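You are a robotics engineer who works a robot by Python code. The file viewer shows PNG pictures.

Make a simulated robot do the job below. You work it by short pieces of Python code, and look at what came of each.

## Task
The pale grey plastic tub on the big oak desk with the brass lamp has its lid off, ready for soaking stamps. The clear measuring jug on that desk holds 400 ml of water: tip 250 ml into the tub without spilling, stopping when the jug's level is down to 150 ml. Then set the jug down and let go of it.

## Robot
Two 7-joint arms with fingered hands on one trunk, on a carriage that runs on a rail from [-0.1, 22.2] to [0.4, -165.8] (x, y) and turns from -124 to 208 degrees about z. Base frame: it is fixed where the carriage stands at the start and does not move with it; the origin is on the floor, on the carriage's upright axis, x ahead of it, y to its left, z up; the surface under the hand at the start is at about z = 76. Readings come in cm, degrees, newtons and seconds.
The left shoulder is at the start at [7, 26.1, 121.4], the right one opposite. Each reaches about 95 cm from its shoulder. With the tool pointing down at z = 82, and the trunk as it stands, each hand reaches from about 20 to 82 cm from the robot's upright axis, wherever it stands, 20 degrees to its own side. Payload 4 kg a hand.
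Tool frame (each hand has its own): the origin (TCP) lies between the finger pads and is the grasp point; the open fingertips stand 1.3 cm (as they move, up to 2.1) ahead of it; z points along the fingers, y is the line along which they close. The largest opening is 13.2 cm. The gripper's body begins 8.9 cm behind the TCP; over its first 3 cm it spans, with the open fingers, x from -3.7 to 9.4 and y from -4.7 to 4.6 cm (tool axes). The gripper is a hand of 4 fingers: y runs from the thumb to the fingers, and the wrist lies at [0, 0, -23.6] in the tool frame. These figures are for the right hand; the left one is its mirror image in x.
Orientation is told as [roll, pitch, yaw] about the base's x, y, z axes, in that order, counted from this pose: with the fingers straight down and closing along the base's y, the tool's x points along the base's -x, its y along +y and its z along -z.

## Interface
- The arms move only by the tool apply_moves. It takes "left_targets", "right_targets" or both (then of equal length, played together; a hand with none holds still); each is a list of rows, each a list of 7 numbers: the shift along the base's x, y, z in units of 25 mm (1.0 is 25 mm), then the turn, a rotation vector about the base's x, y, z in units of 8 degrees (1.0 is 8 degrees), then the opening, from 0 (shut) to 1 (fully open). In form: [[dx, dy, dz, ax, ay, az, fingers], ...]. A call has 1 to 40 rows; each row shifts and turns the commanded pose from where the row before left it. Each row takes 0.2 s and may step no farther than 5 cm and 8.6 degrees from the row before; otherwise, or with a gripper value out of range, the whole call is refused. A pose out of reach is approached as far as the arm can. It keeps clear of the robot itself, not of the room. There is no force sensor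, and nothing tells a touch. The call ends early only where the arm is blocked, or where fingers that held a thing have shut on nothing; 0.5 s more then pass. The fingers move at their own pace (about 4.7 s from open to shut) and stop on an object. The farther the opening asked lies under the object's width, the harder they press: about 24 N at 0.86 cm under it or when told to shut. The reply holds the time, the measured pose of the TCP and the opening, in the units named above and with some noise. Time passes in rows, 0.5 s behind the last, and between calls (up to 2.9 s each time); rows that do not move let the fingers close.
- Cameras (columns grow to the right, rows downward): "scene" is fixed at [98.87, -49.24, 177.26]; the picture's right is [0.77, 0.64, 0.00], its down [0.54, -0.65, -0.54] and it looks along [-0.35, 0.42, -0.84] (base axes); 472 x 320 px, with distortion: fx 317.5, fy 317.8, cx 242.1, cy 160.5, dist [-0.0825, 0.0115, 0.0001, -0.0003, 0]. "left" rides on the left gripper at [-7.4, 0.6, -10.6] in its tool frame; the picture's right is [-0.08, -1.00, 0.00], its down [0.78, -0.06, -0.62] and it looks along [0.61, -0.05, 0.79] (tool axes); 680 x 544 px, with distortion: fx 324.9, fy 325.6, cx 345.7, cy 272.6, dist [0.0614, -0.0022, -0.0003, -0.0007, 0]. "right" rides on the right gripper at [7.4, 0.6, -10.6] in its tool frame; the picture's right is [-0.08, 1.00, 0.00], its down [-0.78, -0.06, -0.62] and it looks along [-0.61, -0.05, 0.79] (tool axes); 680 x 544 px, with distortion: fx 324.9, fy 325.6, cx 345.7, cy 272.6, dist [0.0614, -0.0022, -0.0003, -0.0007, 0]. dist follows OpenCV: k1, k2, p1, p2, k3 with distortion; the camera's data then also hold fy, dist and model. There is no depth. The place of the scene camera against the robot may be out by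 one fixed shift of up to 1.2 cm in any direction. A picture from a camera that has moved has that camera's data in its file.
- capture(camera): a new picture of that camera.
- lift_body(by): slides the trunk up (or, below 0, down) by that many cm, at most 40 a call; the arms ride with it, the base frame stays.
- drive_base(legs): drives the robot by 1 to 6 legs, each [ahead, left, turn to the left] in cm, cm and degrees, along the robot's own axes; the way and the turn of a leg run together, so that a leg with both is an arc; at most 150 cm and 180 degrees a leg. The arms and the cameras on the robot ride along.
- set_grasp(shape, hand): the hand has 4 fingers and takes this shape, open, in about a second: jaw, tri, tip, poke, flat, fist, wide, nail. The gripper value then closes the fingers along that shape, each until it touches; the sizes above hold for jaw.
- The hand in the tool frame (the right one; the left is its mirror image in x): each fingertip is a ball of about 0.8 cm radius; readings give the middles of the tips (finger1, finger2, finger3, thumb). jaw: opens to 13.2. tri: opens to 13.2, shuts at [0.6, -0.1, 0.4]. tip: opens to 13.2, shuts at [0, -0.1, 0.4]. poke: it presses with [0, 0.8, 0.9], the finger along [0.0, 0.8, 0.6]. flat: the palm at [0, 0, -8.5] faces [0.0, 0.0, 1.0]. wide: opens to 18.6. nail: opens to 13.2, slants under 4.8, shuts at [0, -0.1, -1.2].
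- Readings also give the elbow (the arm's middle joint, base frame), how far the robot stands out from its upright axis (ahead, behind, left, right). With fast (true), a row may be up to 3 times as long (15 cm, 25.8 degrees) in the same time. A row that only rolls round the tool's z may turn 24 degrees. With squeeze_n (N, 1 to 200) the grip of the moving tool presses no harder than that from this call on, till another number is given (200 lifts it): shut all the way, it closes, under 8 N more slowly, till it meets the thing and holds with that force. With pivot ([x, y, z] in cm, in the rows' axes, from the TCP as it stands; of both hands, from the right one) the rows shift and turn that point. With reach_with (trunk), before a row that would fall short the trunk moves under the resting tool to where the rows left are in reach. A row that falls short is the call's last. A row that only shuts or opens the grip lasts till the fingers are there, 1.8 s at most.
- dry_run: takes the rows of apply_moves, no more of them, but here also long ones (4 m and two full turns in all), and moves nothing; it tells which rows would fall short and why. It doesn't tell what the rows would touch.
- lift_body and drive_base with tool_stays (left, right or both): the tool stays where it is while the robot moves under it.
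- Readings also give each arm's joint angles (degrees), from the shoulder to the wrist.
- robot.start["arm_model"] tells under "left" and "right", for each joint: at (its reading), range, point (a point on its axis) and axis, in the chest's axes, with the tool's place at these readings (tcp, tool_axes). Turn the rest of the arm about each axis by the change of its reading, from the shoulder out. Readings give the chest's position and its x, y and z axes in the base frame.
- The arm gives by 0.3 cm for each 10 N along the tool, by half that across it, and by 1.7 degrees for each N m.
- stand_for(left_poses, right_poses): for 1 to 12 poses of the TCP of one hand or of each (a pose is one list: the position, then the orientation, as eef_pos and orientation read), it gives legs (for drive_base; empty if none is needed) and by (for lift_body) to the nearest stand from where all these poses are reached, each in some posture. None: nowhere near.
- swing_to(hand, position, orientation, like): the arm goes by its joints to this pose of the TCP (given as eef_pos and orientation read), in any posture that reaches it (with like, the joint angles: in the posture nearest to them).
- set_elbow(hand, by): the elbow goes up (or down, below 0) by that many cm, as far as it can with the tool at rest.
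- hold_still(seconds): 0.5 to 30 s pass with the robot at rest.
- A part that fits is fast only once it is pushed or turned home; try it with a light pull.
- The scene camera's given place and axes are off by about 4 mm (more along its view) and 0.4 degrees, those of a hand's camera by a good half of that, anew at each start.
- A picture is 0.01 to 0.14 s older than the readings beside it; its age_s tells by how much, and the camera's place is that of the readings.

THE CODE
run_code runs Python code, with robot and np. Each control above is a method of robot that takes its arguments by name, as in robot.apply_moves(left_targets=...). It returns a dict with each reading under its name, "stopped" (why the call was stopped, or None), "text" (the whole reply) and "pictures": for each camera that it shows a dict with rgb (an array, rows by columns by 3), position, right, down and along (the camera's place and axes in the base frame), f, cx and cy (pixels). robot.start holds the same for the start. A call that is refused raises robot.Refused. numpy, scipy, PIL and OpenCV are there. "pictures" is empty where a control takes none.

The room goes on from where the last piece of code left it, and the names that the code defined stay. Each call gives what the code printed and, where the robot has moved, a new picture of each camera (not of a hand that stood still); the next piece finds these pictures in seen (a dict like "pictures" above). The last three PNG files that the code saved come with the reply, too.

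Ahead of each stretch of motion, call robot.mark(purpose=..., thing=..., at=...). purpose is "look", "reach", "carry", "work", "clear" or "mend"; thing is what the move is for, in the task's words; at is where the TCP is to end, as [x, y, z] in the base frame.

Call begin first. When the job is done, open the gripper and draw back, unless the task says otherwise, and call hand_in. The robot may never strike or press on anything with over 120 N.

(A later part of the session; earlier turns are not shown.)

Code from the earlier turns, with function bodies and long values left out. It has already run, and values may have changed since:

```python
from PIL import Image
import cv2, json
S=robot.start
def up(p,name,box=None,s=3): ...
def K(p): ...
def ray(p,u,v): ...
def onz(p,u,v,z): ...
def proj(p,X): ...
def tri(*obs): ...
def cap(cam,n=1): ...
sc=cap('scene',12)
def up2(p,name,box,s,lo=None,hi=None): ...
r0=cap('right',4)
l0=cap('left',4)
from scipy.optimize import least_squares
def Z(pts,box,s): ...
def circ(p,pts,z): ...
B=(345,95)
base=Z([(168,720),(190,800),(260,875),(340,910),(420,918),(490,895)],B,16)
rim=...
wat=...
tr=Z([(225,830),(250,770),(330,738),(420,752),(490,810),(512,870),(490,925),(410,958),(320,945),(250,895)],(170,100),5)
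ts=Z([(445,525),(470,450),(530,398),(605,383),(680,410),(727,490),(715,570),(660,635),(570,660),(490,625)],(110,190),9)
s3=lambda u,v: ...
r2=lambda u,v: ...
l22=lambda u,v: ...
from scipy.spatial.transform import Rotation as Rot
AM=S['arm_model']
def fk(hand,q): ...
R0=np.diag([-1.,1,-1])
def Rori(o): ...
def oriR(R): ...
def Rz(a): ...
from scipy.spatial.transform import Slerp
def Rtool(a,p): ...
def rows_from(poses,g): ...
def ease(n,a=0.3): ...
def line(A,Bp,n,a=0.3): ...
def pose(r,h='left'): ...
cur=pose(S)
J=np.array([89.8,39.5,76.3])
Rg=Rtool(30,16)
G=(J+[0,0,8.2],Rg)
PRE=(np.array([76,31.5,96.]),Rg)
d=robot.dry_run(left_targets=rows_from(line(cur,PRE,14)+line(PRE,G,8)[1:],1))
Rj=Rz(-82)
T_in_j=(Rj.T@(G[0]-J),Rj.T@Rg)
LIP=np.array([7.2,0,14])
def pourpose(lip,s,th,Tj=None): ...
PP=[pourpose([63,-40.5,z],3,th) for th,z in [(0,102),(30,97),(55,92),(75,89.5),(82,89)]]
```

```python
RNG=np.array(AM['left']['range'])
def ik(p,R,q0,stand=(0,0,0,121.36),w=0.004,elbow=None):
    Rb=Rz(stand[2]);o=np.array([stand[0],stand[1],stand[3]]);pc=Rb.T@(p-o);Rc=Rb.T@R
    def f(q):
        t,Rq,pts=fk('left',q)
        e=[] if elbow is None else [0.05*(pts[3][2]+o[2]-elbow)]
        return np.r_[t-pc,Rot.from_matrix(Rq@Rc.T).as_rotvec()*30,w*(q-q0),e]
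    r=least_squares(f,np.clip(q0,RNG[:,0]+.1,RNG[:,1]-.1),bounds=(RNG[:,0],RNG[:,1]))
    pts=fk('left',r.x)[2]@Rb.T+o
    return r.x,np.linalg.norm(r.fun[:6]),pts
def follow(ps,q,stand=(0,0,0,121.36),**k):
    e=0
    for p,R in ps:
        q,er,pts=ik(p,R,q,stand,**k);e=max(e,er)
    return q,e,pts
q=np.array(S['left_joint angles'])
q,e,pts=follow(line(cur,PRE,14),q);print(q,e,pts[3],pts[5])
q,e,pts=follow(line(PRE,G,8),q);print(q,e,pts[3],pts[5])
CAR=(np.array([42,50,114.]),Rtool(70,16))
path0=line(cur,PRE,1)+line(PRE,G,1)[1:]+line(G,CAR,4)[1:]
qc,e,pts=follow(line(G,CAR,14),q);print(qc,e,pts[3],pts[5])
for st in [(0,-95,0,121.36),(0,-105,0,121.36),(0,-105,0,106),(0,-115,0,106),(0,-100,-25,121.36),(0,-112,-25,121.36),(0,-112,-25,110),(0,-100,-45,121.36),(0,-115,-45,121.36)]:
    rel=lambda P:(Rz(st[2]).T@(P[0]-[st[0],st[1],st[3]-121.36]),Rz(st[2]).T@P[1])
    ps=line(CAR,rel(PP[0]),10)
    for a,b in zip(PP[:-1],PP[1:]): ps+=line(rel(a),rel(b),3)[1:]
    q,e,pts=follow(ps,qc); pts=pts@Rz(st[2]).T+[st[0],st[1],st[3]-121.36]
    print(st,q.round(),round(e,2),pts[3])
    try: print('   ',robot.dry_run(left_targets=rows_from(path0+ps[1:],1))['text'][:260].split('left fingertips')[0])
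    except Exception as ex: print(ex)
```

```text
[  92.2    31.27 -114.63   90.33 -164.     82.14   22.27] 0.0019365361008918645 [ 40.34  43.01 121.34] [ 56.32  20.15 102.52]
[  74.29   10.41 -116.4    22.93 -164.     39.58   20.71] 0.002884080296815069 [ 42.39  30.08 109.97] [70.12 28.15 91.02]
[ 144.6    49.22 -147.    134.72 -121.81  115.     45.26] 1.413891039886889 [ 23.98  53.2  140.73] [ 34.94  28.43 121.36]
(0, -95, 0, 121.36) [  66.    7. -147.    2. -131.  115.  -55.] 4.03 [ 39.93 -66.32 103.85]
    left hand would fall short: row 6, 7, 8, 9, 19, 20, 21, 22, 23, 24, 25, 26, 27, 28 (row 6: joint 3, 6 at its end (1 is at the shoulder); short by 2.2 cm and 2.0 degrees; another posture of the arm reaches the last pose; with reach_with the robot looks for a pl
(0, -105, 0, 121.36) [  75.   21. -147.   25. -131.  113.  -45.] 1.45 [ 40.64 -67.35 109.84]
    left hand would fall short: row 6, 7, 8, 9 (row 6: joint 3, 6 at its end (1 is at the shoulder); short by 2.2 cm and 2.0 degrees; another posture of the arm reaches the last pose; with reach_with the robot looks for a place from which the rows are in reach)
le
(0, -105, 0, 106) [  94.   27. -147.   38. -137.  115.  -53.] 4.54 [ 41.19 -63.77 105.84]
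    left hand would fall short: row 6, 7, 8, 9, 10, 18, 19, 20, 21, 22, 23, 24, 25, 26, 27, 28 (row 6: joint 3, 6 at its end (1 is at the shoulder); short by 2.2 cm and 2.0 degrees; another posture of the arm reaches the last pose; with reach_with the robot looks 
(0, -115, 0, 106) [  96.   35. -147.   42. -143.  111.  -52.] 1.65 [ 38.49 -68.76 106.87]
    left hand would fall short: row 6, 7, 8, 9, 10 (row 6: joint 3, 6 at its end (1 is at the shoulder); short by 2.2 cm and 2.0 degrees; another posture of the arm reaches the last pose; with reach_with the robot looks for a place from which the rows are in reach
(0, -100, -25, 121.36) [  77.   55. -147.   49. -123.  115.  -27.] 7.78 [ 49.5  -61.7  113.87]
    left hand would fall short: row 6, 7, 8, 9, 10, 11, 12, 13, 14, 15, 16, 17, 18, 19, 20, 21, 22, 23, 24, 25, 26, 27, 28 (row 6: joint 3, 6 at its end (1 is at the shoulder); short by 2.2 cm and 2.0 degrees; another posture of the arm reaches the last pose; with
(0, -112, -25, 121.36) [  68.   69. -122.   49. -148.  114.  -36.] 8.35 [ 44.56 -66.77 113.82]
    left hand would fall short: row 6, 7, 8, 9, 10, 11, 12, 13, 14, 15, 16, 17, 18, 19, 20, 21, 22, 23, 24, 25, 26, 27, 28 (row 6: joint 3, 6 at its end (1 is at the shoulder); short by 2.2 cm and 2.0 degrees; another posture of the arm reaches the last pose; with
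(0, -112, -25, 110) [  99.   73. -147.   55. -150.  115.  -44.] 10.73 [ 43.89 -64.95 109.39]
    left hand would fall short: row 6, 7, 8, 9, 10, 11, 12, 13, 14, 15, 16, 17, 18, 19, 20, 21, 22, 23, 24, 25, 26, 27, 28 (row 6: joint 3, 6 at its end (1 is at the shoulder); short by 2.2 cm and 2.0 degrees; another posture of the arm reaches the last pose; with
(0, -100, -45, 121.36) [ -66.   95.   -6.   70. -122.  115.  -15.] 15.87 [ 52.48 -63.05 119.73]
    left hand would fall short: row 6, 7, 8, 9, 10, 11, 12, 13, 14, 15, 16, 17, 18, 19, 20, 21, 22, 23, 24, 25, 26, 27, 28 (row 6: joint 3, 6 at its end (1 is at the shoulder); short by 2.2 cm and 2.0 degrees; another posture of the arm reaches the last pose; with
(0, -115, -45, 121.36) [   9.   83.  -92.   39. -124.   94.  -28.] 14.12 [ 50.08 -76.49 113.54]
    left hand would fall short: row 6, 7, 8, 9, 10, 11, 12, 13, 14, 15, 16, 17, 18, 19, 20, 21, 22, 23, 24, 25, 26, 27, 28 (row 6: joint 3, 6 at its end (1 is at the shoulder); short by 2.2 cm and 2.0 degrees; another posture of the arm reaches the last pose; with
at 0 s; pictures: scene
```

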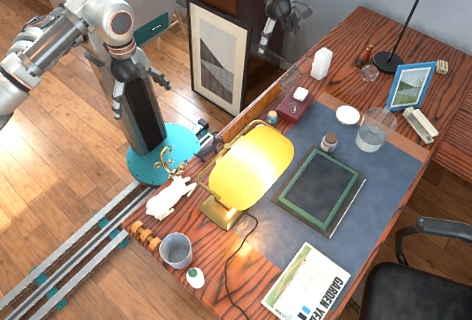

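```python
def fam(P,st,q3s=(-140,-120,-90,-60,-30,0,30),wr=1):
    Rb=Rz(st[2]);o=np.array([st[0],st[1],st[3]]);pc=Rb.T@(P[0]-o);Rc=Rb.T@P[1]
    for q3 in q3s:
        best=None
        for q5 in (-120,0,120):
            def f(x):
                t,Rq,_=fk('left',np.r_[x[:2],q3,x[2:]]);return np.r_[t-pc,Rot.from_matrix(Rq@Rc.T).as_rotvec()*30]
            r=least_squares(f,[70,20,40,q5,70,0],bounds=([-66,-40,2,-400,0,-400],[170,89,144,400,170,400]))
            if best is None or r.cost<best.cost: best=r
            if r.cost<1e-4:break
        q=np.r_[best.x[:2],q3,best.x[2:]];q=(q+180)%360-180
        print('   ',q.round(),round(best.cost,3),(fk('left',q)[2]@Rb.T+o)[3].round())
s0=(0,0,0,121.36)
print('PRE');fam(PRE,s0);print('G');fam(G,s0)
CAR=(np.array([50,45,114.]),Rtool(45,16));print('CAR');fam(CAR,s0)
for st in [(0,-107,0,121.36),(0,-120,0,108),(0,-118,-25,121.36),(0,-125,-25,108)]:
    print(st);fam(PP[0],st,(-140,-90,-30,30));print();fam(PP[4],st,(-140,-90,-30,30))
```

```text
PRE
    [ 105.   18. -140.   88. -150.   75.   40.] 0.0 [ 42.  36. 129.]
    [  95.   29. -120.   90. -161.   81.   26.] 0.0 [ 41.  42. 123.]
    [  76.   37.  -90.   93. -176.   85.    7.] 0.0 [ 38.  46. 114.]
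    [ 55.  36. -60.  96. 170.  83. -12.] 0.0 [ 34.  46. 104.]
    [ 36.  24. -30.  98. 157.  76. -34.] 0.0 [30. 40. 95.]
    [ 25.  -1.   0. 101. 145.  59. -62.] 0.0 [25. 25. 89.]
    [ 28. -28.  30. 100. 146.  36. -95.] 0.0 [25. 10. 93.]
G
    [  76.    6. -140.   18. -145.   36.   26.] 0.0 [ 43.  28. 110.]
    [  75.   10. -120.   22. -161.   39.   22.] 0.0 [ 42.  30. 110.]
    [ 70.  15. -90.  28. 177.  42.  12.] 0.0 [ 42.  33. 109.]
    [ 62.  16. -60.  34. 159.  43.  -1.] 0.0 [ 40.  34. 105.]
    [ 53.  13. -30.  39. 143.  39. -15.] 0.0 [ 38.  33. 102.]
    [ 48.   5.   0.  42. 127.  31. -30.] 0.0 [37. 29. 99.]
    [ 49.  -5.  30.  45. 114.  19. -47.] 0.0 [37. 25. 99.]
CAR
    [ 141.   55. -140.  139. -140.  105.   29.] 0.0 [ 23.  55. 138.]
    [ 126.   65. -120.  140. -147.  112.   17.] 0.0 [ 23.  59. 131.]
    [ 101.   70.  -90.  142. -154.  116.    4.] 0.0 [ 22.  60. 124.]
    [  74.   70.  -60.  143. -160.  119.   -6.] 0.0 [ 22.  60. 119.]
    [  48.   64.  -30.  144. -169.  121.  -21.] 0.071 [ 22.  59. 112.]
    [ 28.  45.   0. 144. 176. 117. -49.] 2.86 [ 22.  52. 100.]
    [  30.  -22.   30.  144.  146.   76. -109.] 10.025 [27. 14. 92.]
(0, -107, 0, 121.36)
    [  96.   36. -140.   49. -115.  103.   36.] 0.0 [ 38. -61. 122.]
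    [  78.   45.  -90.   55. -156.  119.   24.] 0.0 [ 35. -57. 115.]
    [ 49.  39. -30.  67. 150. 123.  -5.] 0.0 [ 31. -59. 104.]
    [ 45.   3.  30.  74.  87.  90. -26.] 0.0 [ 35. -77.  97.]

    [  73.   22. -140.   21. -138.  111.  -47.] 0.0 [ 40. -69. 109.]
    [ 65.  31. -90.  33. 171. 120. -57.] 0.0 [ 37. -64. 107.]
    [ 45.  27. -30.  47. 112. 114. -78.] 0.0 [ 33. -65.  99.]
    [ 46.   5.  30.  45.  53.  89. -74.] 0.0 [ 36. -76.  98.]
(0, -120, 0, 108)
    [ 106.   43. -140.   38. -124.   96.   15.] 0.0 [ 35. -70. 114.]
    [  91.   51.  -90.   45. -164.  108.    4.] 0.0 [ 33. -67. 108.]
    [ 64.  47. -30.  56. 151. 111. -16.] 0.0 [ 32. -68.  99.]
    [ 60.  18.  30.  63.  92.  85. -35.] 0.0 [ 39. -81.  93.]

    [  87.   35. -140.   26. -148.  101.  -56.] 0.0 [ 39. -74. 104.]
    [ 77.  44. -90.  37. 166. 109. -68.] 0.0 [ 35. -70. 101.]
    [ 54.  41. -30.  49. 117. 102. -85.] 0.0 [ 32. -71.  93.]
    [ 55.  17.  30.  48.  58.  76. -84.] 0.0 [ 37. -82.  90.]
(0, -118, -25, 121.36)
    [ 111.   86. -140.   58. -140.   99.   28.] 0.0 [ 38. -66. 121.]
    [  66.   88.  -90.   59. -146.  101.   26.] 0.0 [ 37. -65. 120.]
    [  10.   87.  -30.   60. -150.  102.   24.] 0.0 [ 36. -65. 118.]
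    [-10.  64.  30.  70. 164. 110.  -2.] 0.0 [ 32. -66. 106.]

    [  66.   63. -140.   31. -131.   98.  -36.] 0.0 [ 46. -75. 111.]
    [  48.   69.  -90.   37. -166.  107.  -44.] 0.0 [ 42. -72. 111.]
    [ 17.  67. -30.  46. 160. 111. -57.] 0.0 [ 38. -70. 107.]
    [  9.  44.  30.  56. 103.  94. -77.] 0.0 [ 35. -75.  97.]
(0, -125, -25, 108)
    [ 139.   89. -140.   47. -163.   99.    2.] 1.431 [ 36. -72. 108.]
    [  91.   89.  -90.   46. -165.   99.    1.] 1.757 [ 37. -72. 108.]
    [  33.   89.  -30.   47. -167.  100.    0.] 1.624 [ 36. -72. 108.]
    [ -15.   83.   30.   53. -180.  103.   -5.] 0.819 [ 35. -71. 105.]

    [  97.   80. -140.   43. -161.  100.  -51.] 0.0 [ 41. -75. 107.]
    [  63.   84.  -90.   47. -178.  104.  -57.] 0.0 [ 38. -74. 105.]
    [ 15.  83. -30.  50. 169. 105. -63.] 0.0 [ 37. -73. 103.]
    [ -1.  62.  30.  60. 122.  95. -85.] 0.0 [ 34. -75.  92.]
at 0 s; pictures: none, as the robot has not moved
```

```python
def show(r):
    print(r['stopped'],'t',r['time_s'],r['left_eef_pos'],r['left_orientation'],'w',r['left_gripper_width'],'\n q',r['left_joint angles'],'elbow',r['left_elbow'],'base',r['robot x, y, heading'],r['chest position'])
def go(ps,g,**k):
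    global cmd,last
    last=robot.apply_moves(left_targets=rows_from(ps,g),**k);cmd=ps[-1];show(last);return last
PRE=(np.array([75,31,96.]),Rtool(28,20))
robot.mark(purpose='reach',thing='clear measuring jug',at=[89.8,39.5,84.5])
r=go(line(cur,PRE,15),1)
print(oriR(PRE[1]))
l1=cap('left',4);sc1=cap('scene',6)
up(l1,'a.png',None,2)
```

```text
None t 3.4 [74.91, 31.03, 96.14] [-0.3, -70.0, 28.4] w 13.19 
 q [87.7, 35.9, -105.3, 93.8, -164.6, 81.5, 14.6] elbow [38.85, 45.24, 119.46] base [0.29, 0.27, -0.1] [-0.03, -0.01, 121.63]
[ -0. -70.  28.]
at 3 s; pictures: scene, left, a.png
```

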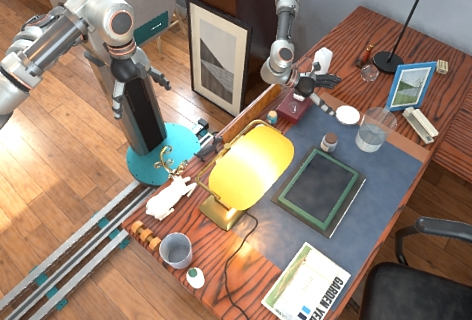

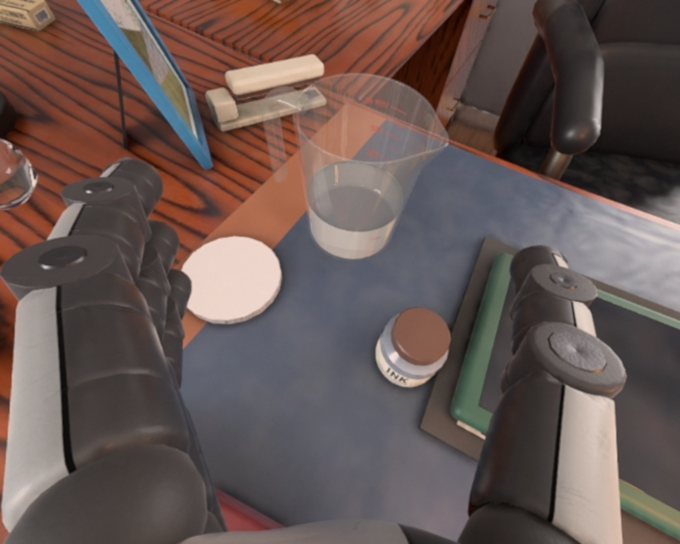

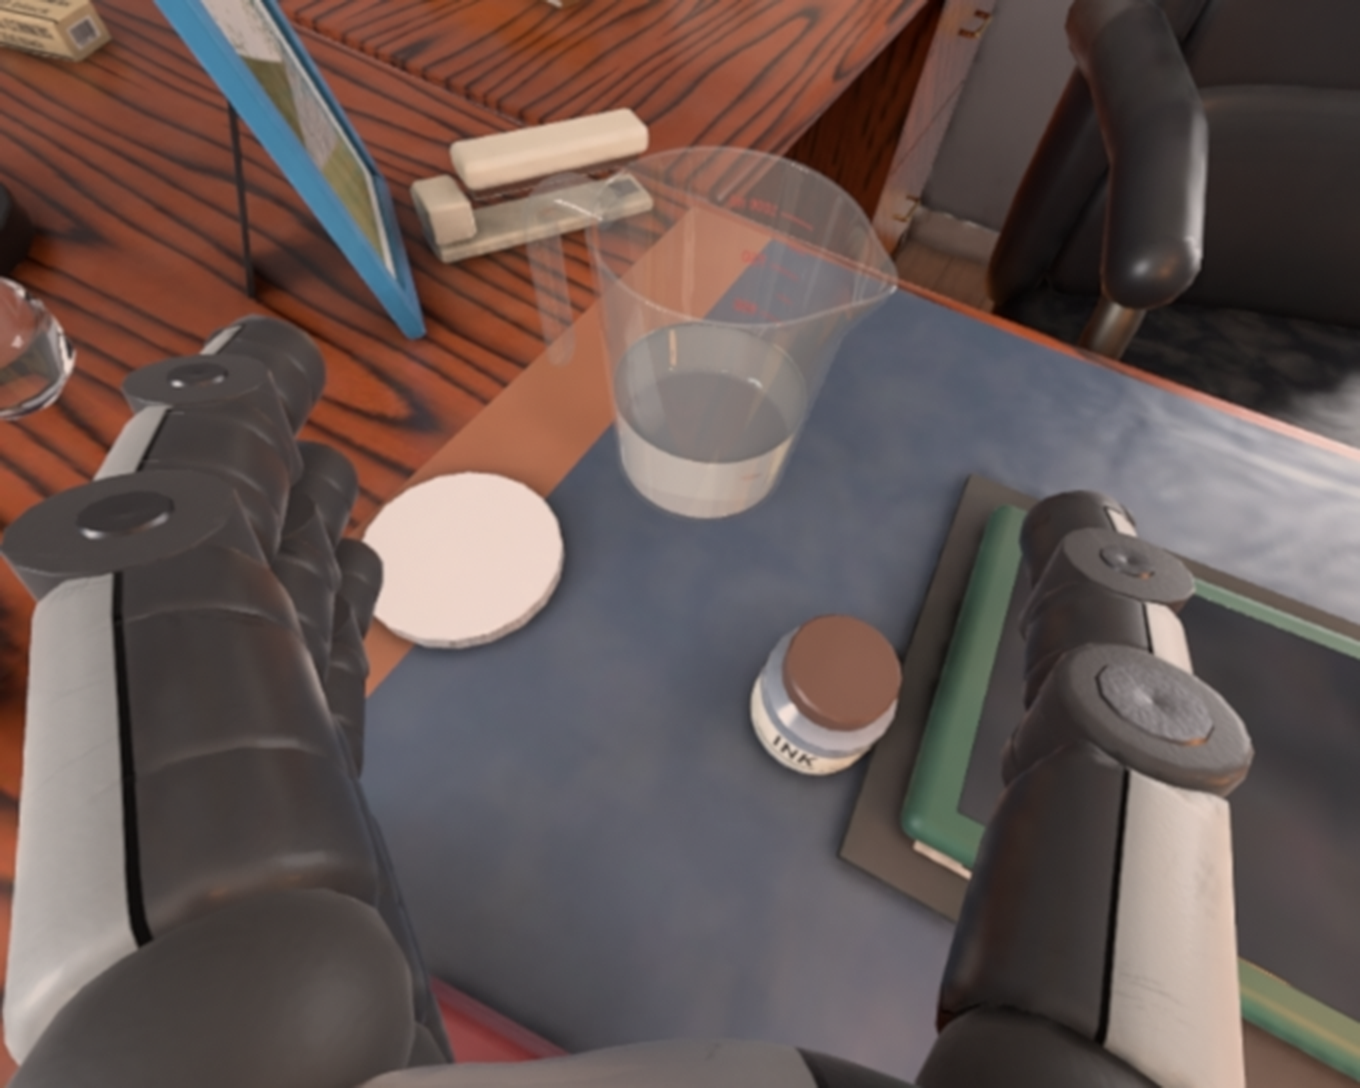

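```python
l1=cap('left',10)
up2(l1,'a.png',(250,60,460,270),6,50,200)
up2(sc1,'b.png',(260,40,360,130),11,0,255)
print(last['left_fingertips'])
p,R=pose(last)
for t in last['left_fingertips']: print(p+R@t,(proj(sc1,p+R@t)[0]+.5-[260,40])*11)
for t in last['left_fingertips']: print(proj(l1,p+R@t)[0]*2)
```

```text
[[-2.3, 7.39, 0.55], [0.01, 7.39, 0.46], [2.36, 7.48, 0.43], [-0.04, -7.63, 0.45]]
[72.58 38.17 98.1 ] [909.96 478.52]
[71.81 37.75 95.96] [866.96 522.42]
[71.03 37.43 93.76] [826.19 564.6 ]
[78.89 24.51 96.04] [851.46 861.36]
[266.19 354.81]
[305.06 474.45]
[332.22 569.11]
[1067.79  522.43]
at 3 s; pictures: a.png, b.png
```

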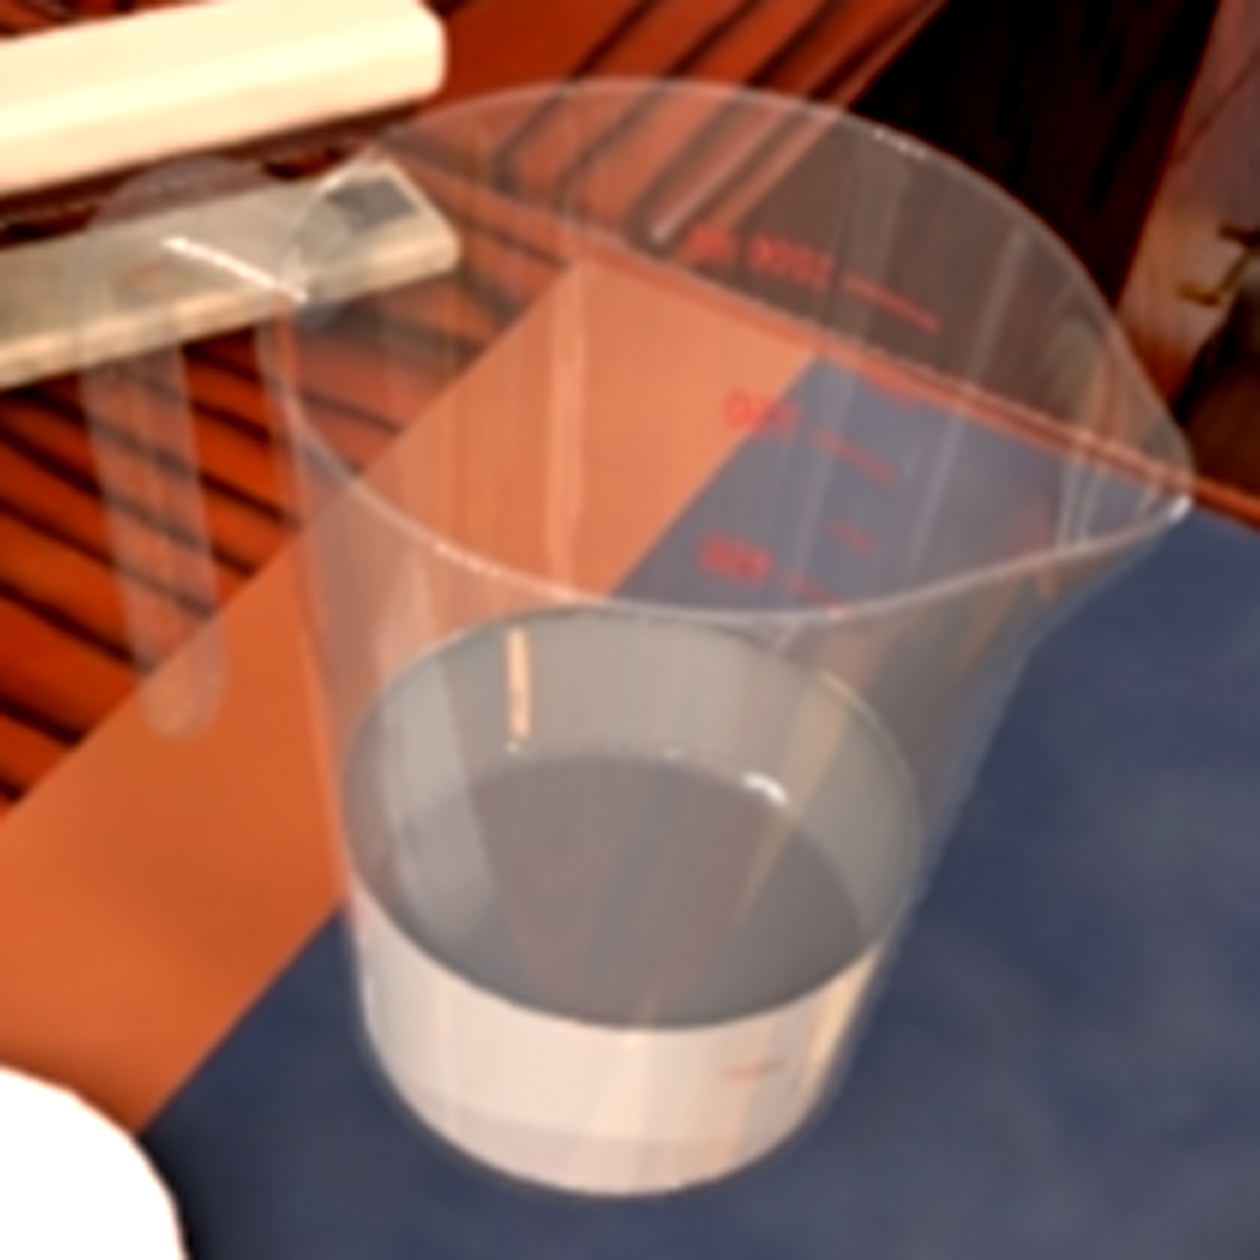

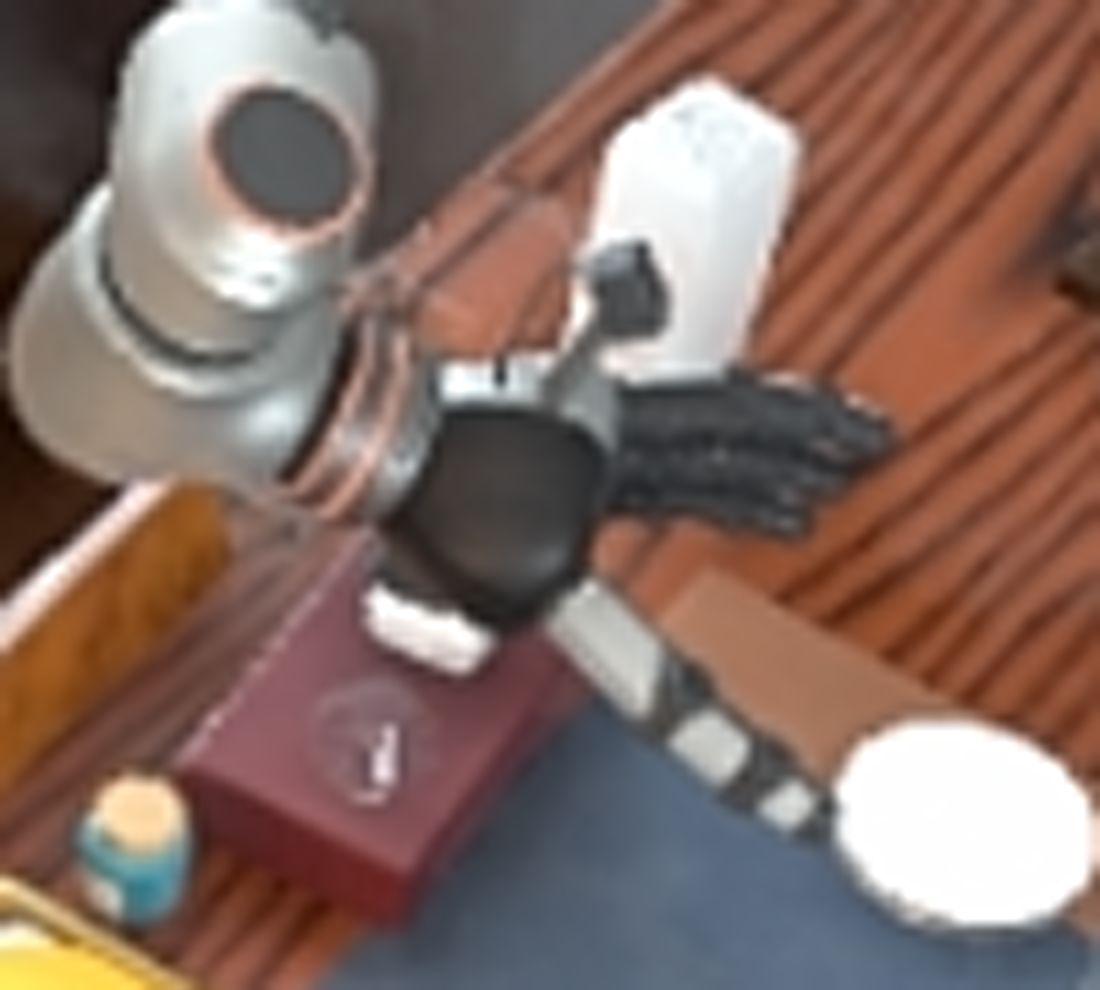

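```python
B=(250,60)
rimL=Z([(275,320),(290,240),(335,180),(400,130),(500,95),(620,80),(740,88),(850,120),(950,172),(1030,235),(285,400),(330,470),(400,525),(480,568),(580,600),(690,616),(790,617)],B,6)
watL=Z([(345,800),(365,720),(420,660),(500,620),(720,628),(820,675),(890,750),(920,840),(900,920),(850,972),(770,1015),(670,1028),(560,1018),(460,975),(385,915),(352,860)],B,6)
basL=Z([(368,1030),(400,1100),(460,1152),(540,1185),(630,1194),(720,1180),(790,1135),(825,1090),(490,778),(580,755),(680,762),(770,805),(840,875)],B,6)
for z in (76,76.5,77):print('base',z,circ(l1,basL,z))
for z in (81,81.5,82,82.5):print('wat',z,circ(l1,watL,z))
for z in (89,90,91,92):print('rim',z,circ(l1,rimL,z),onz(l1,*Z([(1190,495)],B,6)[0],z))
# scene camera correction
L2=lambda u,v:(l1,(u+.5)/2-.5,(v+.5)/2-.5)
p,R=pose(last)
known=[(p+R@t,uv) for t,uv in zip(last['left_fingertips'],Z([(875,430),(835,475),(792,517),(820,815)],(260,40),11))]
s7=lambda u,v:Z([(u,v)],(270,30),7)[0]
pairs=[(s3(576,815)[1:],r2(478,672)),(s3(682,437)[1:],r2(857,805)),(s3(682,692)[1:],r2(688,532)),(s3(598,623)[1:],r2(675,405)),(s3(785,908)[1:],r2(616,684)),
 (s3(475,495)[1:],r2(602,348)),(s3(503,448)[1:],r2(698,343)),(s3(817,343)[1:],(l0,327,80)),(s3(903,278)[1:],(l0,184,33)),(s3(829,329)[1:],(l0,300,84)),
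 (s7(545,592),L2(462,557)),(s7(430,752),L2(843,668)),(s7(310,808),L2(838,855)),(s7(672,1022),L2(972,474)),(s7(1122,856),L2(695,208)),(s7(1072,930),L2(773,240)),((175.0,247.4),(r0,243.2,269.2))]
def corr(p,x):
    p=dict(p);R=Rot.from_rotvec(np.radians(x[3:6])).as_matrix();p['position']=p['position']+x[:3]
    for k in('right','down','along'):p[k]=R@p[k]
    return p
def f(x):
    c=corr(sc,x);res=[x[:3]/1.0*.5,x[3:]/0.4*.5]
    for X,uv in known: res.append(proj(c,X)[0]-uv)
    for uv,o in pairs:
        X,_=tri((c,*uv),o);res.append((proj(c,X)[0]-uv)*2)
    return np.concatenate(res)
rs=least_squares(f,np.zeros(6));XS=rs.x;print(XS,rs.fun.std());scc=corr(sc,XS)
for uv,o in pairs: print(tri((scc,*uv),o))
for z in (76,76.5):print('base',z,circ(scc,base,z))
for z in (81,82):print('wat',z,circ(scc,wat,z))
for z in (89,90,91):print('rim',z,circ(scc,rim,z))
```

```text
base 76 (array([93.06, 38.82,  5.7 ]), np.float64(0.2))
base 76.5 (array([92.66, 38.64,  5.6 ]), np.float64(0.2))
base 77 (array([92.25, 38.47,  5.51]), np.float64(0.2))
wat 81 (array([92.39, 38.48,  5.24]), np.float64(0.05))
wat 81.5 (array([91.91, 38.28,  5.13]), np.float64(0.05))
wat 82 (array([91.44, 38.07,  5.03]), np.float64(0.05))
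wat 82.5 (array([90.97, 37.87,  4.93]), np.float64(0.05))
rim 89 (array([93.99, 39.24,  6.41]), np.float64(0.12)) [94.66 31.45 89.  ]
rim 90 (array([92.52, 38.61,  6.05]), np.float64(0.11)) [93.15 31.26 90.  ]
rim 91 (array([91.06, 37.98,  5.68]), np.float64(0.1)) [91.65 31.07 91.  ]
rim 92 (array([89.59, 37.35,  5.32]), np.float64(0.1)) [90.15 30.89 92.  ]
[ 0.93 -1.46  0.47 -0.05 -0.45 -0.25] 0.40325205600068864
(array([ 76.82, -43.46,  90.31]), [0.02, 0.02])
(array([ 66.49, -16.08, 109.76]), [0.04, 0.04])
(array([ 73.08, -25.3 ,  77.36]), [0.05, 0.05])
(array([ 60.05, -25.21,  76.85]), [0.07, 0.07])
(array([ 95.51, -35.68,  76.63]), [0.02, 0.02])
(array([ 47.77, -27.55,  95.1 ]), [0.04, 0.04])
(array([ 47.09, -22.52,  97.26]), [0.04, 0.04])
(array([55.75, 22.6 , 79.82]), [0.16, 0.16])
(array([58.95, 38.08, 82.28]), [0.19, 0.19])
(array([55.09, 26.1 , 79.21]), [0.01, 0.01])
(array([78.61, 45.18, 76.84]), [0.15, 0.15])
(array([80.57, 26.04, 82.24]), [0.0, 0.0])
(array([75.92, 22.72, 76.45]), [0.33, 0.33])
(array([98.8 , 23.56, 76.71]), [0.11, 0.11])
(array([114.15,  51.24,  75.61]), [0.06, 0.06])
(array([113.73,  44.04,  75.95]), [0.01, 0.01])
(array([ 66.75, -41.23,  85.06]), [0.02, 0.02])
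base 76 (array([91.84, 38.35,  4.78]), np.float64(0.02))
base 76.5 (array([91.88, 37.91,  4.76]), np.float64(0.02))
wat 81 (array([91.88, 38.77,  5.08]), np.float64(0.09))
wat 82 (array([91.96, 37.84,  5.02]), np.float64(0.09))
rim 89 (array([91.82, 39.69,  6.04]), np.float64(0.15))
rim 90 (array([91.91, 38.67,  5.97]), np.float64(0.14))
rim 91 (array([92.  , 37.65,  5.91]), np.float64(0.14))
at 3 s; pictures: none, as the robot has not moved
```

```python
J=np.array([91.85,38.25,76.1])
print(circ(l1,basL[:8],76.15))
zs=lambda u,v:(scc,*Z([(u,v)],(345,95),16)[0]); zl=lambda u,v:(l1,*Z([(u,v)],(250,60),6)[0])
for nm,a,b in [('spout',zs(487,615),zl(1190,497)),('hend',zs(490,590),zl(182,712)),('htop',zs(680,205),zl(165,215))]:
    X,e=tri(a,b);d=X-J;print(nm,X,e,np.hypot(*d[:2]),np.degrees(np.arctan2(d[1],d[0])))
def onplane(p,u,v,o0,n):
    o,d=ray(p,u,v);return o+d*((o0-o)@n)/(d@n)
for az in (95,98):
  e=Rz(az)[:,0];n=Rz(az)[:,1];print(az)
  for uv in [(182,712),(150,500),(125,350),(120,260),(170,215),(250,225),(300,260)]:
    X=onplane(*zl(*uv),J,n)-J;print('  ',uv,round(X@e,2),round(X[2],2),(proj(scc,X+J)[0]+.5-[345,95])*16)
p,R=pose(last)
for nm,uv,x in [('f dip',(198,375),-3.35),('f pip',(125,515),-3.45),('t dip',(1126,560),-1.1),('t pip',(1153,703),-1.25)]:
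    print(nm,R.T@(onplane(*L2(*uv),p+R@[x,0,0],R[:,0])-p))
print('ink',circ(l1,[L2(*q)[1:] for q in [(785,670),(843,615),(901,670),(850,726)]],82.2))
```

```text
(array([91.95, 38.35,  4.85]), np.float64(0.03))
spout [93.29 31.37 90.01] [0.14, 0.14] 7.032691930808903 -78.21323907152474
hend [92.25 47.58 76.4 ] [1.83, 1.83] 9.341774552722901 87.53994841936198
htop [91.3  46.84 89.11] [0.06, 0.06] 8.604358977416505 93.64212473695454
95
   (182, 712) 9.37 3.36 [540.85 437.78]
   (150, 500) 9.46 8.01 [609.35 315.23]
   (125, 350) 9.55 10.72 [651.53 239.57]
   (120, 260) 9.41 12.22 [672.91 201.13]
   (170, 215) 8.41 13.23 [674.43 198.23]
   (250, 225) 7.05 13.52 [659.32 225.19]
   (300, 260) 6.24 13.27 [643.54 253.42]
98
   (182, 712) 9.04 3.88 [526.12 424.54]
   (150, 500) 9.13 8.45 [592.91 303.48]
   (125, 350) 9.21 11.11 [633.94 228.78]
   (120, 260) 9.08 12.58 [655.03 191.02]
   (170, 215) 8.14 13.53 [658.23 189.13]
   (250, 225) 6.83 13.77 [645.81 217.14]
   (300, 260) 6.06 13.5 [631.72 245.95]
f dip [-3.35  6.39 -2.48]
f pip [-3.45  5.28 -5.48]
t dip [-1.1  -6.91 -2.08]
t pip [-1.25 -5.53 -5.13]
ink (array([80.61, 26.06,  2.36]), np.float64(0.01))
at 3 s; pictures: none, as the robot has not moved
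```

```python
Rg=Rtool(20,20); G=(J+[0,0,7.4]-0.8*Rg[:,2],Rg); print(G[0])
robot.mark(purpose='reach',thing='clear measuring jug',at=[float(x) for x in G[0]])
last=robot.lift_body(by=-7);show(last)
l2=cap('left',8)
def ring(c,r,R=np.eye(3),n=72):
    t=np.linspace(0,2*np.pi,n,endpoint=False);return np.array(c)+np.stack([r*np.cos(t),r*np.sin(t),0*t],1)@R.T
def overlay(p,name,box,s,sets,lo=0,hi=255):
    a=up2(p,name,box,s,lo,hi).copy()
    for X,col in sets:
        X=np.atleast_2d(X);X=X[(X-p['position'])@p['along']>1]
        if len(X)==0: continue
        for u,v in proj(p,X):
            if abs(u)<5000 and abs(v)<5000: cv2.circle(a,(int(round((u+.5-box[0])*s-.5)),int(round((v+.5-box[1])*s-.5))),2,col,-1)
    Image.fromarray(a).save(name)
overlay(l2,'a.png',(220,0,500,230),5,[(ring(J,4.8),(0,255,0)),(ring(J+[0,0,5.45],5.08),(0,255,255)),(ring(J+[0,0,14.35],5.92),(255,255,0)),(np.array([J+Rz(96)@[9.3,0,z] for z in range(4,13)]),(255,0,255))],30,220)
cur=pose(last)
print(robot.dry_run(left_targets=rows_from(line(cur,G,12),1))['text'])
```

```text
[91.14 37.99 83.77]
None t 4.8 [75.09, 30.97, 89.31] [-0.3, -70.1, 28.4] w 13.19 
 q [88.6, 35.7, -105.9, 93.8, -163.9, 81.5, 14.7] elbow [39.05, 45.56, 113.0] base [0.29, 0.27, -0.1] [-0.09, 0.0, 114.39]
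every row is in reach
left fingertips at the last pose, as now bent (base frame): [[89.8, 45.4, 85.6], [89.0, 45.1, 83.4], [88.3, 44.9, 81.3], [94.0, 31.0, 83.4]]
at 5 s; pictures: scene, right, left, a.png
```

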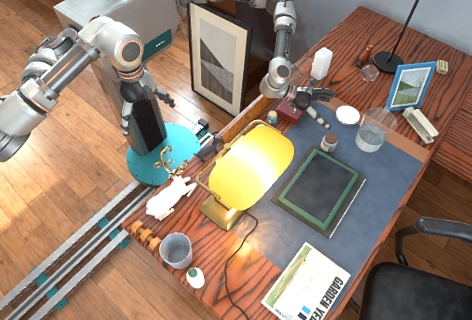

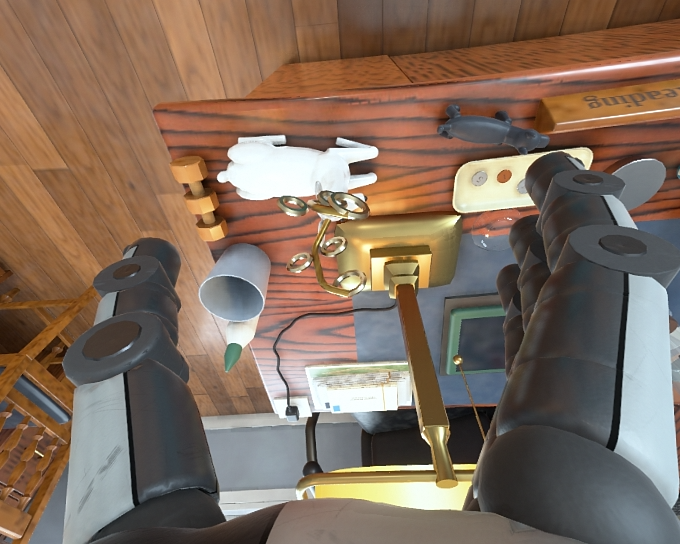

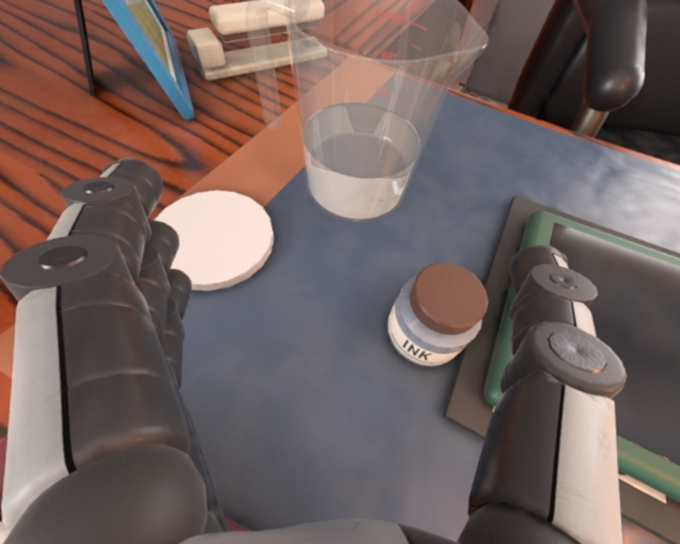

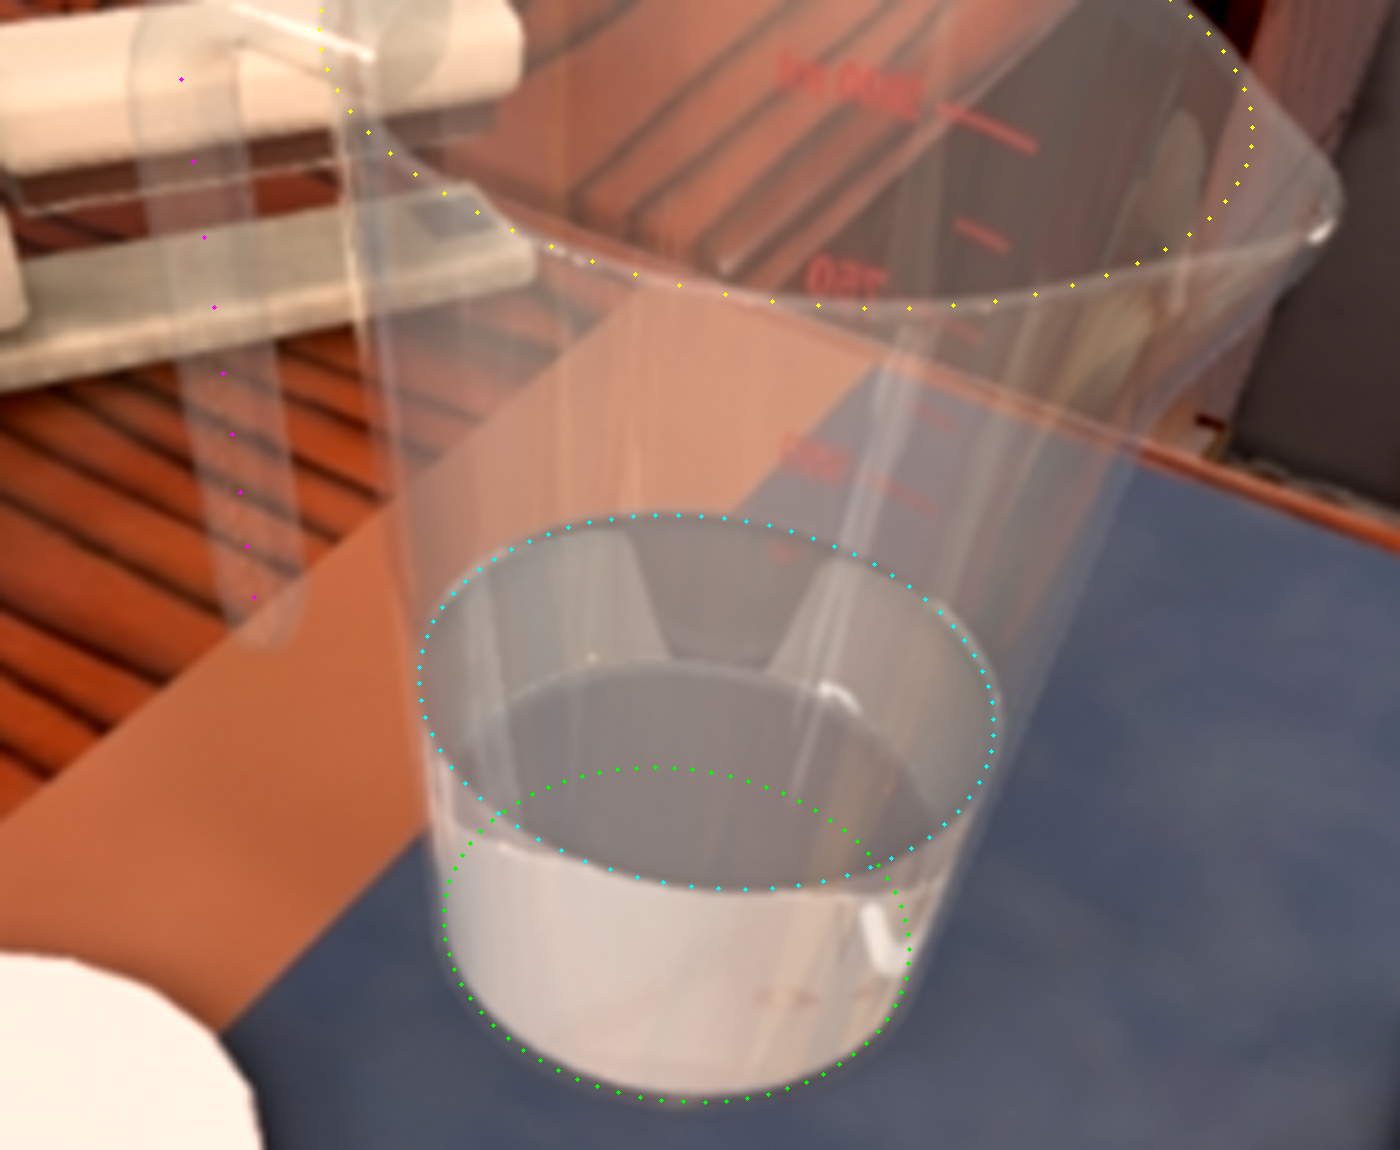

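```python
r1=cap('right',4)
n=13;s=ease(n,0.35);sl=Slerp([0,1],Rot.from_matrix([cur[1],Rg]))
d=G[0]-cur[0];lat=(d@Rg[:,1])*Rg[:,1]
sm=lambda t:(lambda u:u*u*(3-2*u))(np.clip(t,0,1))
ps=[(cur[0]+(d-lat)*t+lat*sm(t/0.6),sl(sm(t/0.6)).as_matrix()) for t in s]
r=go(ps,1)
l3=cap('left',6);sc3=corr(cap('scene',6),XS)
JS=[(ring(J,4.8),(0,255,0)),(ring(J+[0,0,5.45],5.08),(0,255,255)),(ring(J+[0,0,14.35],5.92),(255,255,0)),(np.array([J+Rz(96)@[9.3,0,z] for z in range(4,13)]),(255,0,255))]
overlay(l3,'a.png',(0,0,680,544),2,JS)
overlay(sc3,'b.png',(310,75,420,175),10,JS)
```

```text
None t 7.8 [91.18, 38.0, 83.58] [-0.1, -69.7, 19.9] w 13.2 
 q [83.0, 22.1, -111.9, 42.0, -160.1, 35.7, 8.5] elbow [42.29, 37.57, 108.81] base [0.29, 0.27, -0.1] [-0.04, -0.04, 114.51]
at 8 s; pictures: scene, left, a.png, b.png
```

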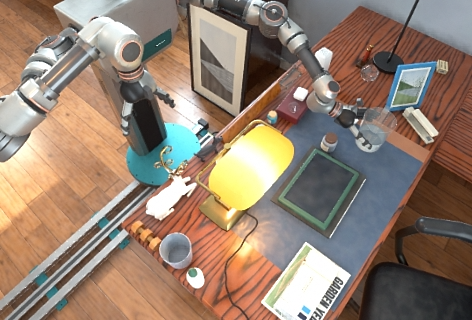

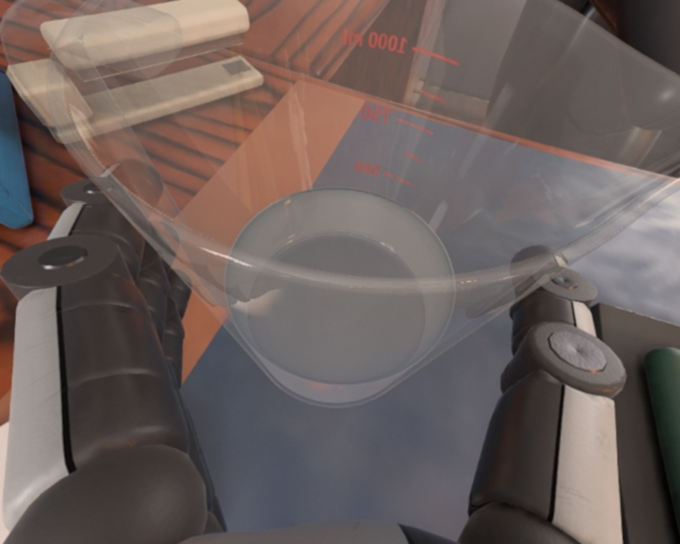

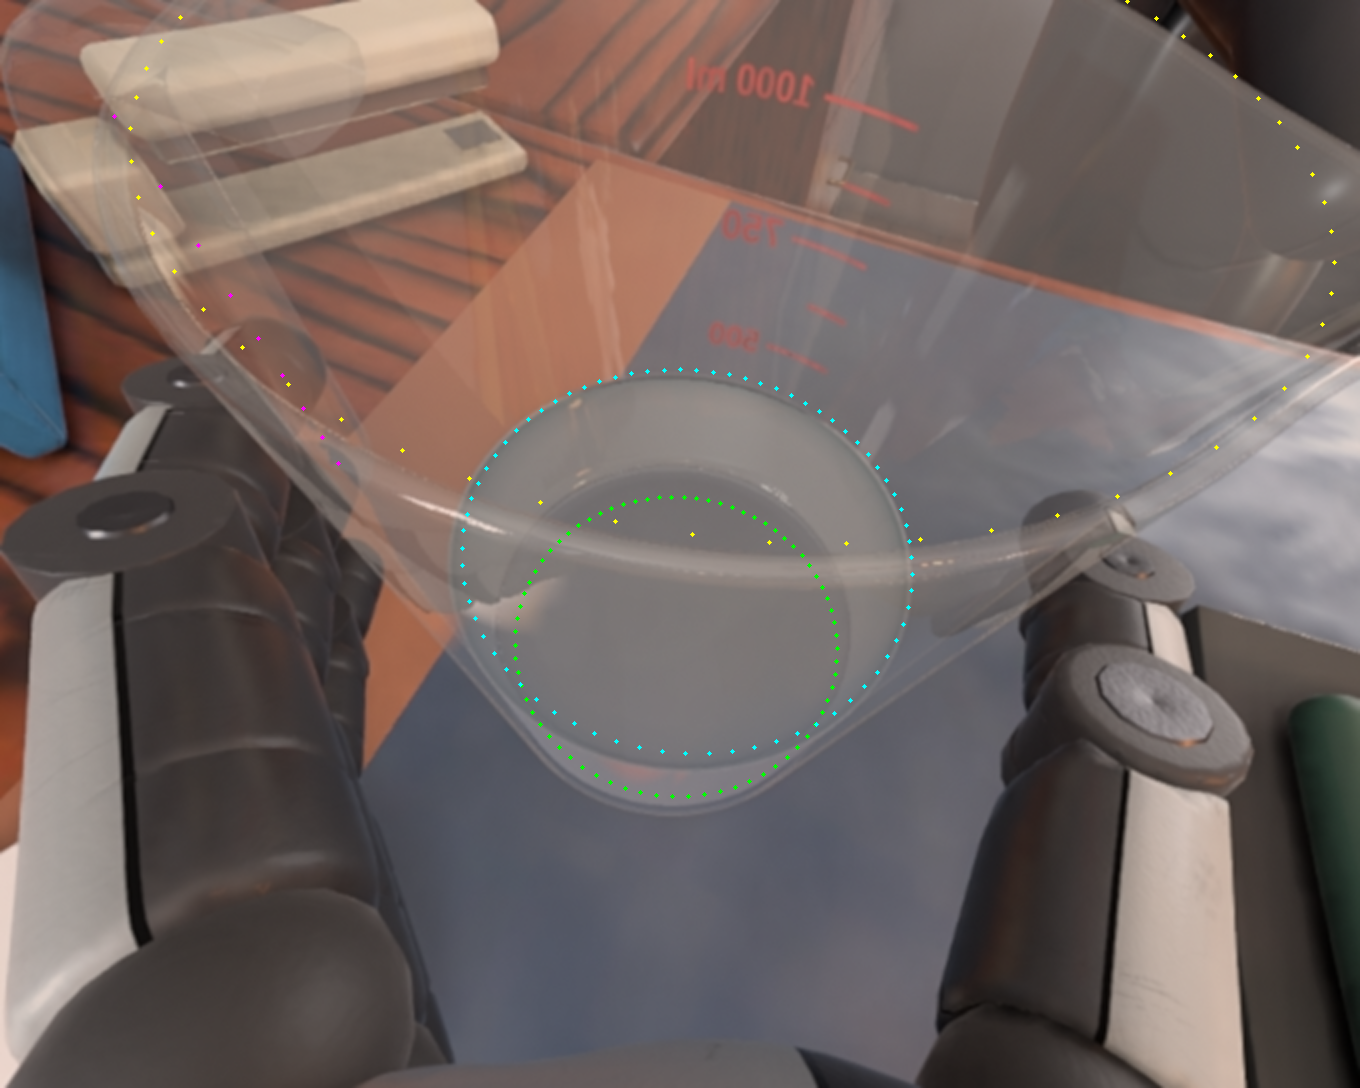

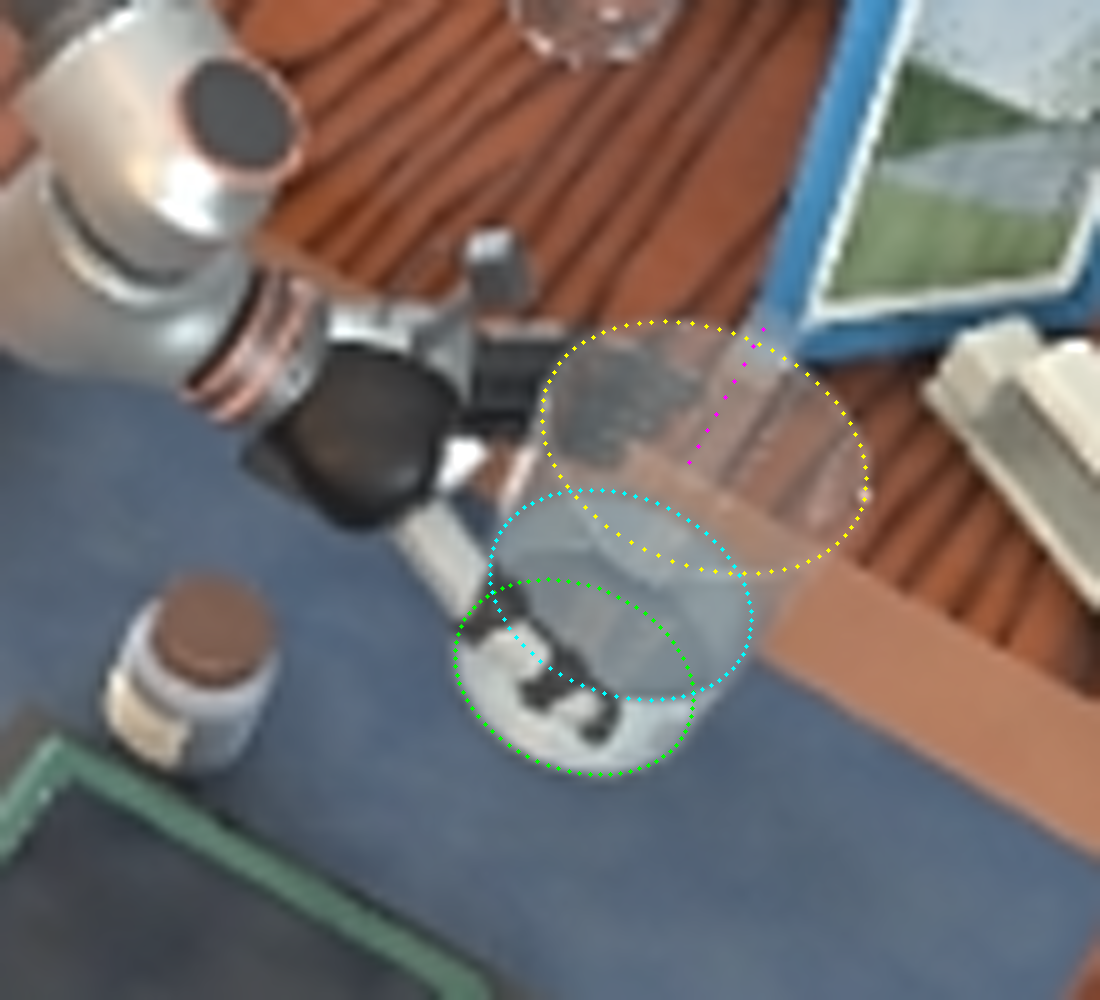

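```python
last=robot.apply_moves(left_targets=[[0,0,0,0,0,0,0]]);show(last);print(last['left_fingertips']);print(last['text'])
l4=cap('left',6)
overlay(l4,'a.png',(0,0,680,544),2,JS)
```

```text
None t 9.9 [91.18, 38.0, 83.54] [0.1, -69.6, 19.7] w 10.78 
 q [83.0, 22.0, -112.0, 42.0, -160.0, 35.8, 8.4] elbow [42.29, 37.57, 108.81] base [0.29, 0.27, -0.1] [-0.02, -0.03, 114.51]
[[-2.26, 6.29, 0.6], [-0.04, 6.19, 0.47], [2.27, 5.92, 0.47], [0.0, -6.5, 0.44]]
time_s: 9.9
left_eef_pos: [91.18, 38.0, 83.54]
left_orientation: [0.1, -69.6, 19.7]
left_gripper_width: 10.78
left_shape: jaw
left_fingertips: [[-2.26, 6.29, 0.6], [-0.04, 6.19, 0.47], [2.27, 5.92, 0.47], [0.0, -6.5, 0.44]]
left_joint angles: [83.0, 22.0, -112.0, 42.0, -160.0, 35.8, 8.4]
left_elbow: [42.29, 37.57, 108.81]
right_eef_pos: [42.86, -22.42, 110.06]
right_orientation: [0.1, -0.1, 0.0]
right_gripper_width: 13.22
right_shape: jaw
right_fingertips: [[2.33, 7.33, 0.52], [-0.01, 7.36, 0.47], [-2.28, 7.35, 0.55], [-0.02, -7.44, 0.51]]
right_joint angles: [107.1, 50.7, -71.3, 130.4, 120.0, -106.1, -4.1]
right_elbow: [31.41, -53.02, 122.85]
left joints allow a turn about the tool's z of: [200.0, -170.0]
trunk travel left (down, up): [-62.1, 31.9]
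robot x, y, heading: [0.29, 0.27, -0.1]
stands out: [95.2, 21.8, 45.4, 186.9]
chest position: [-0.02, -0.03, 114.51]
chest axes: [[1.0, 0.0, -0.0002], [0.0, 1.0, -0.0001], [0.0002, 0.0001, 1.0]]
at 10 s; pictures: scene, left, a.png
```

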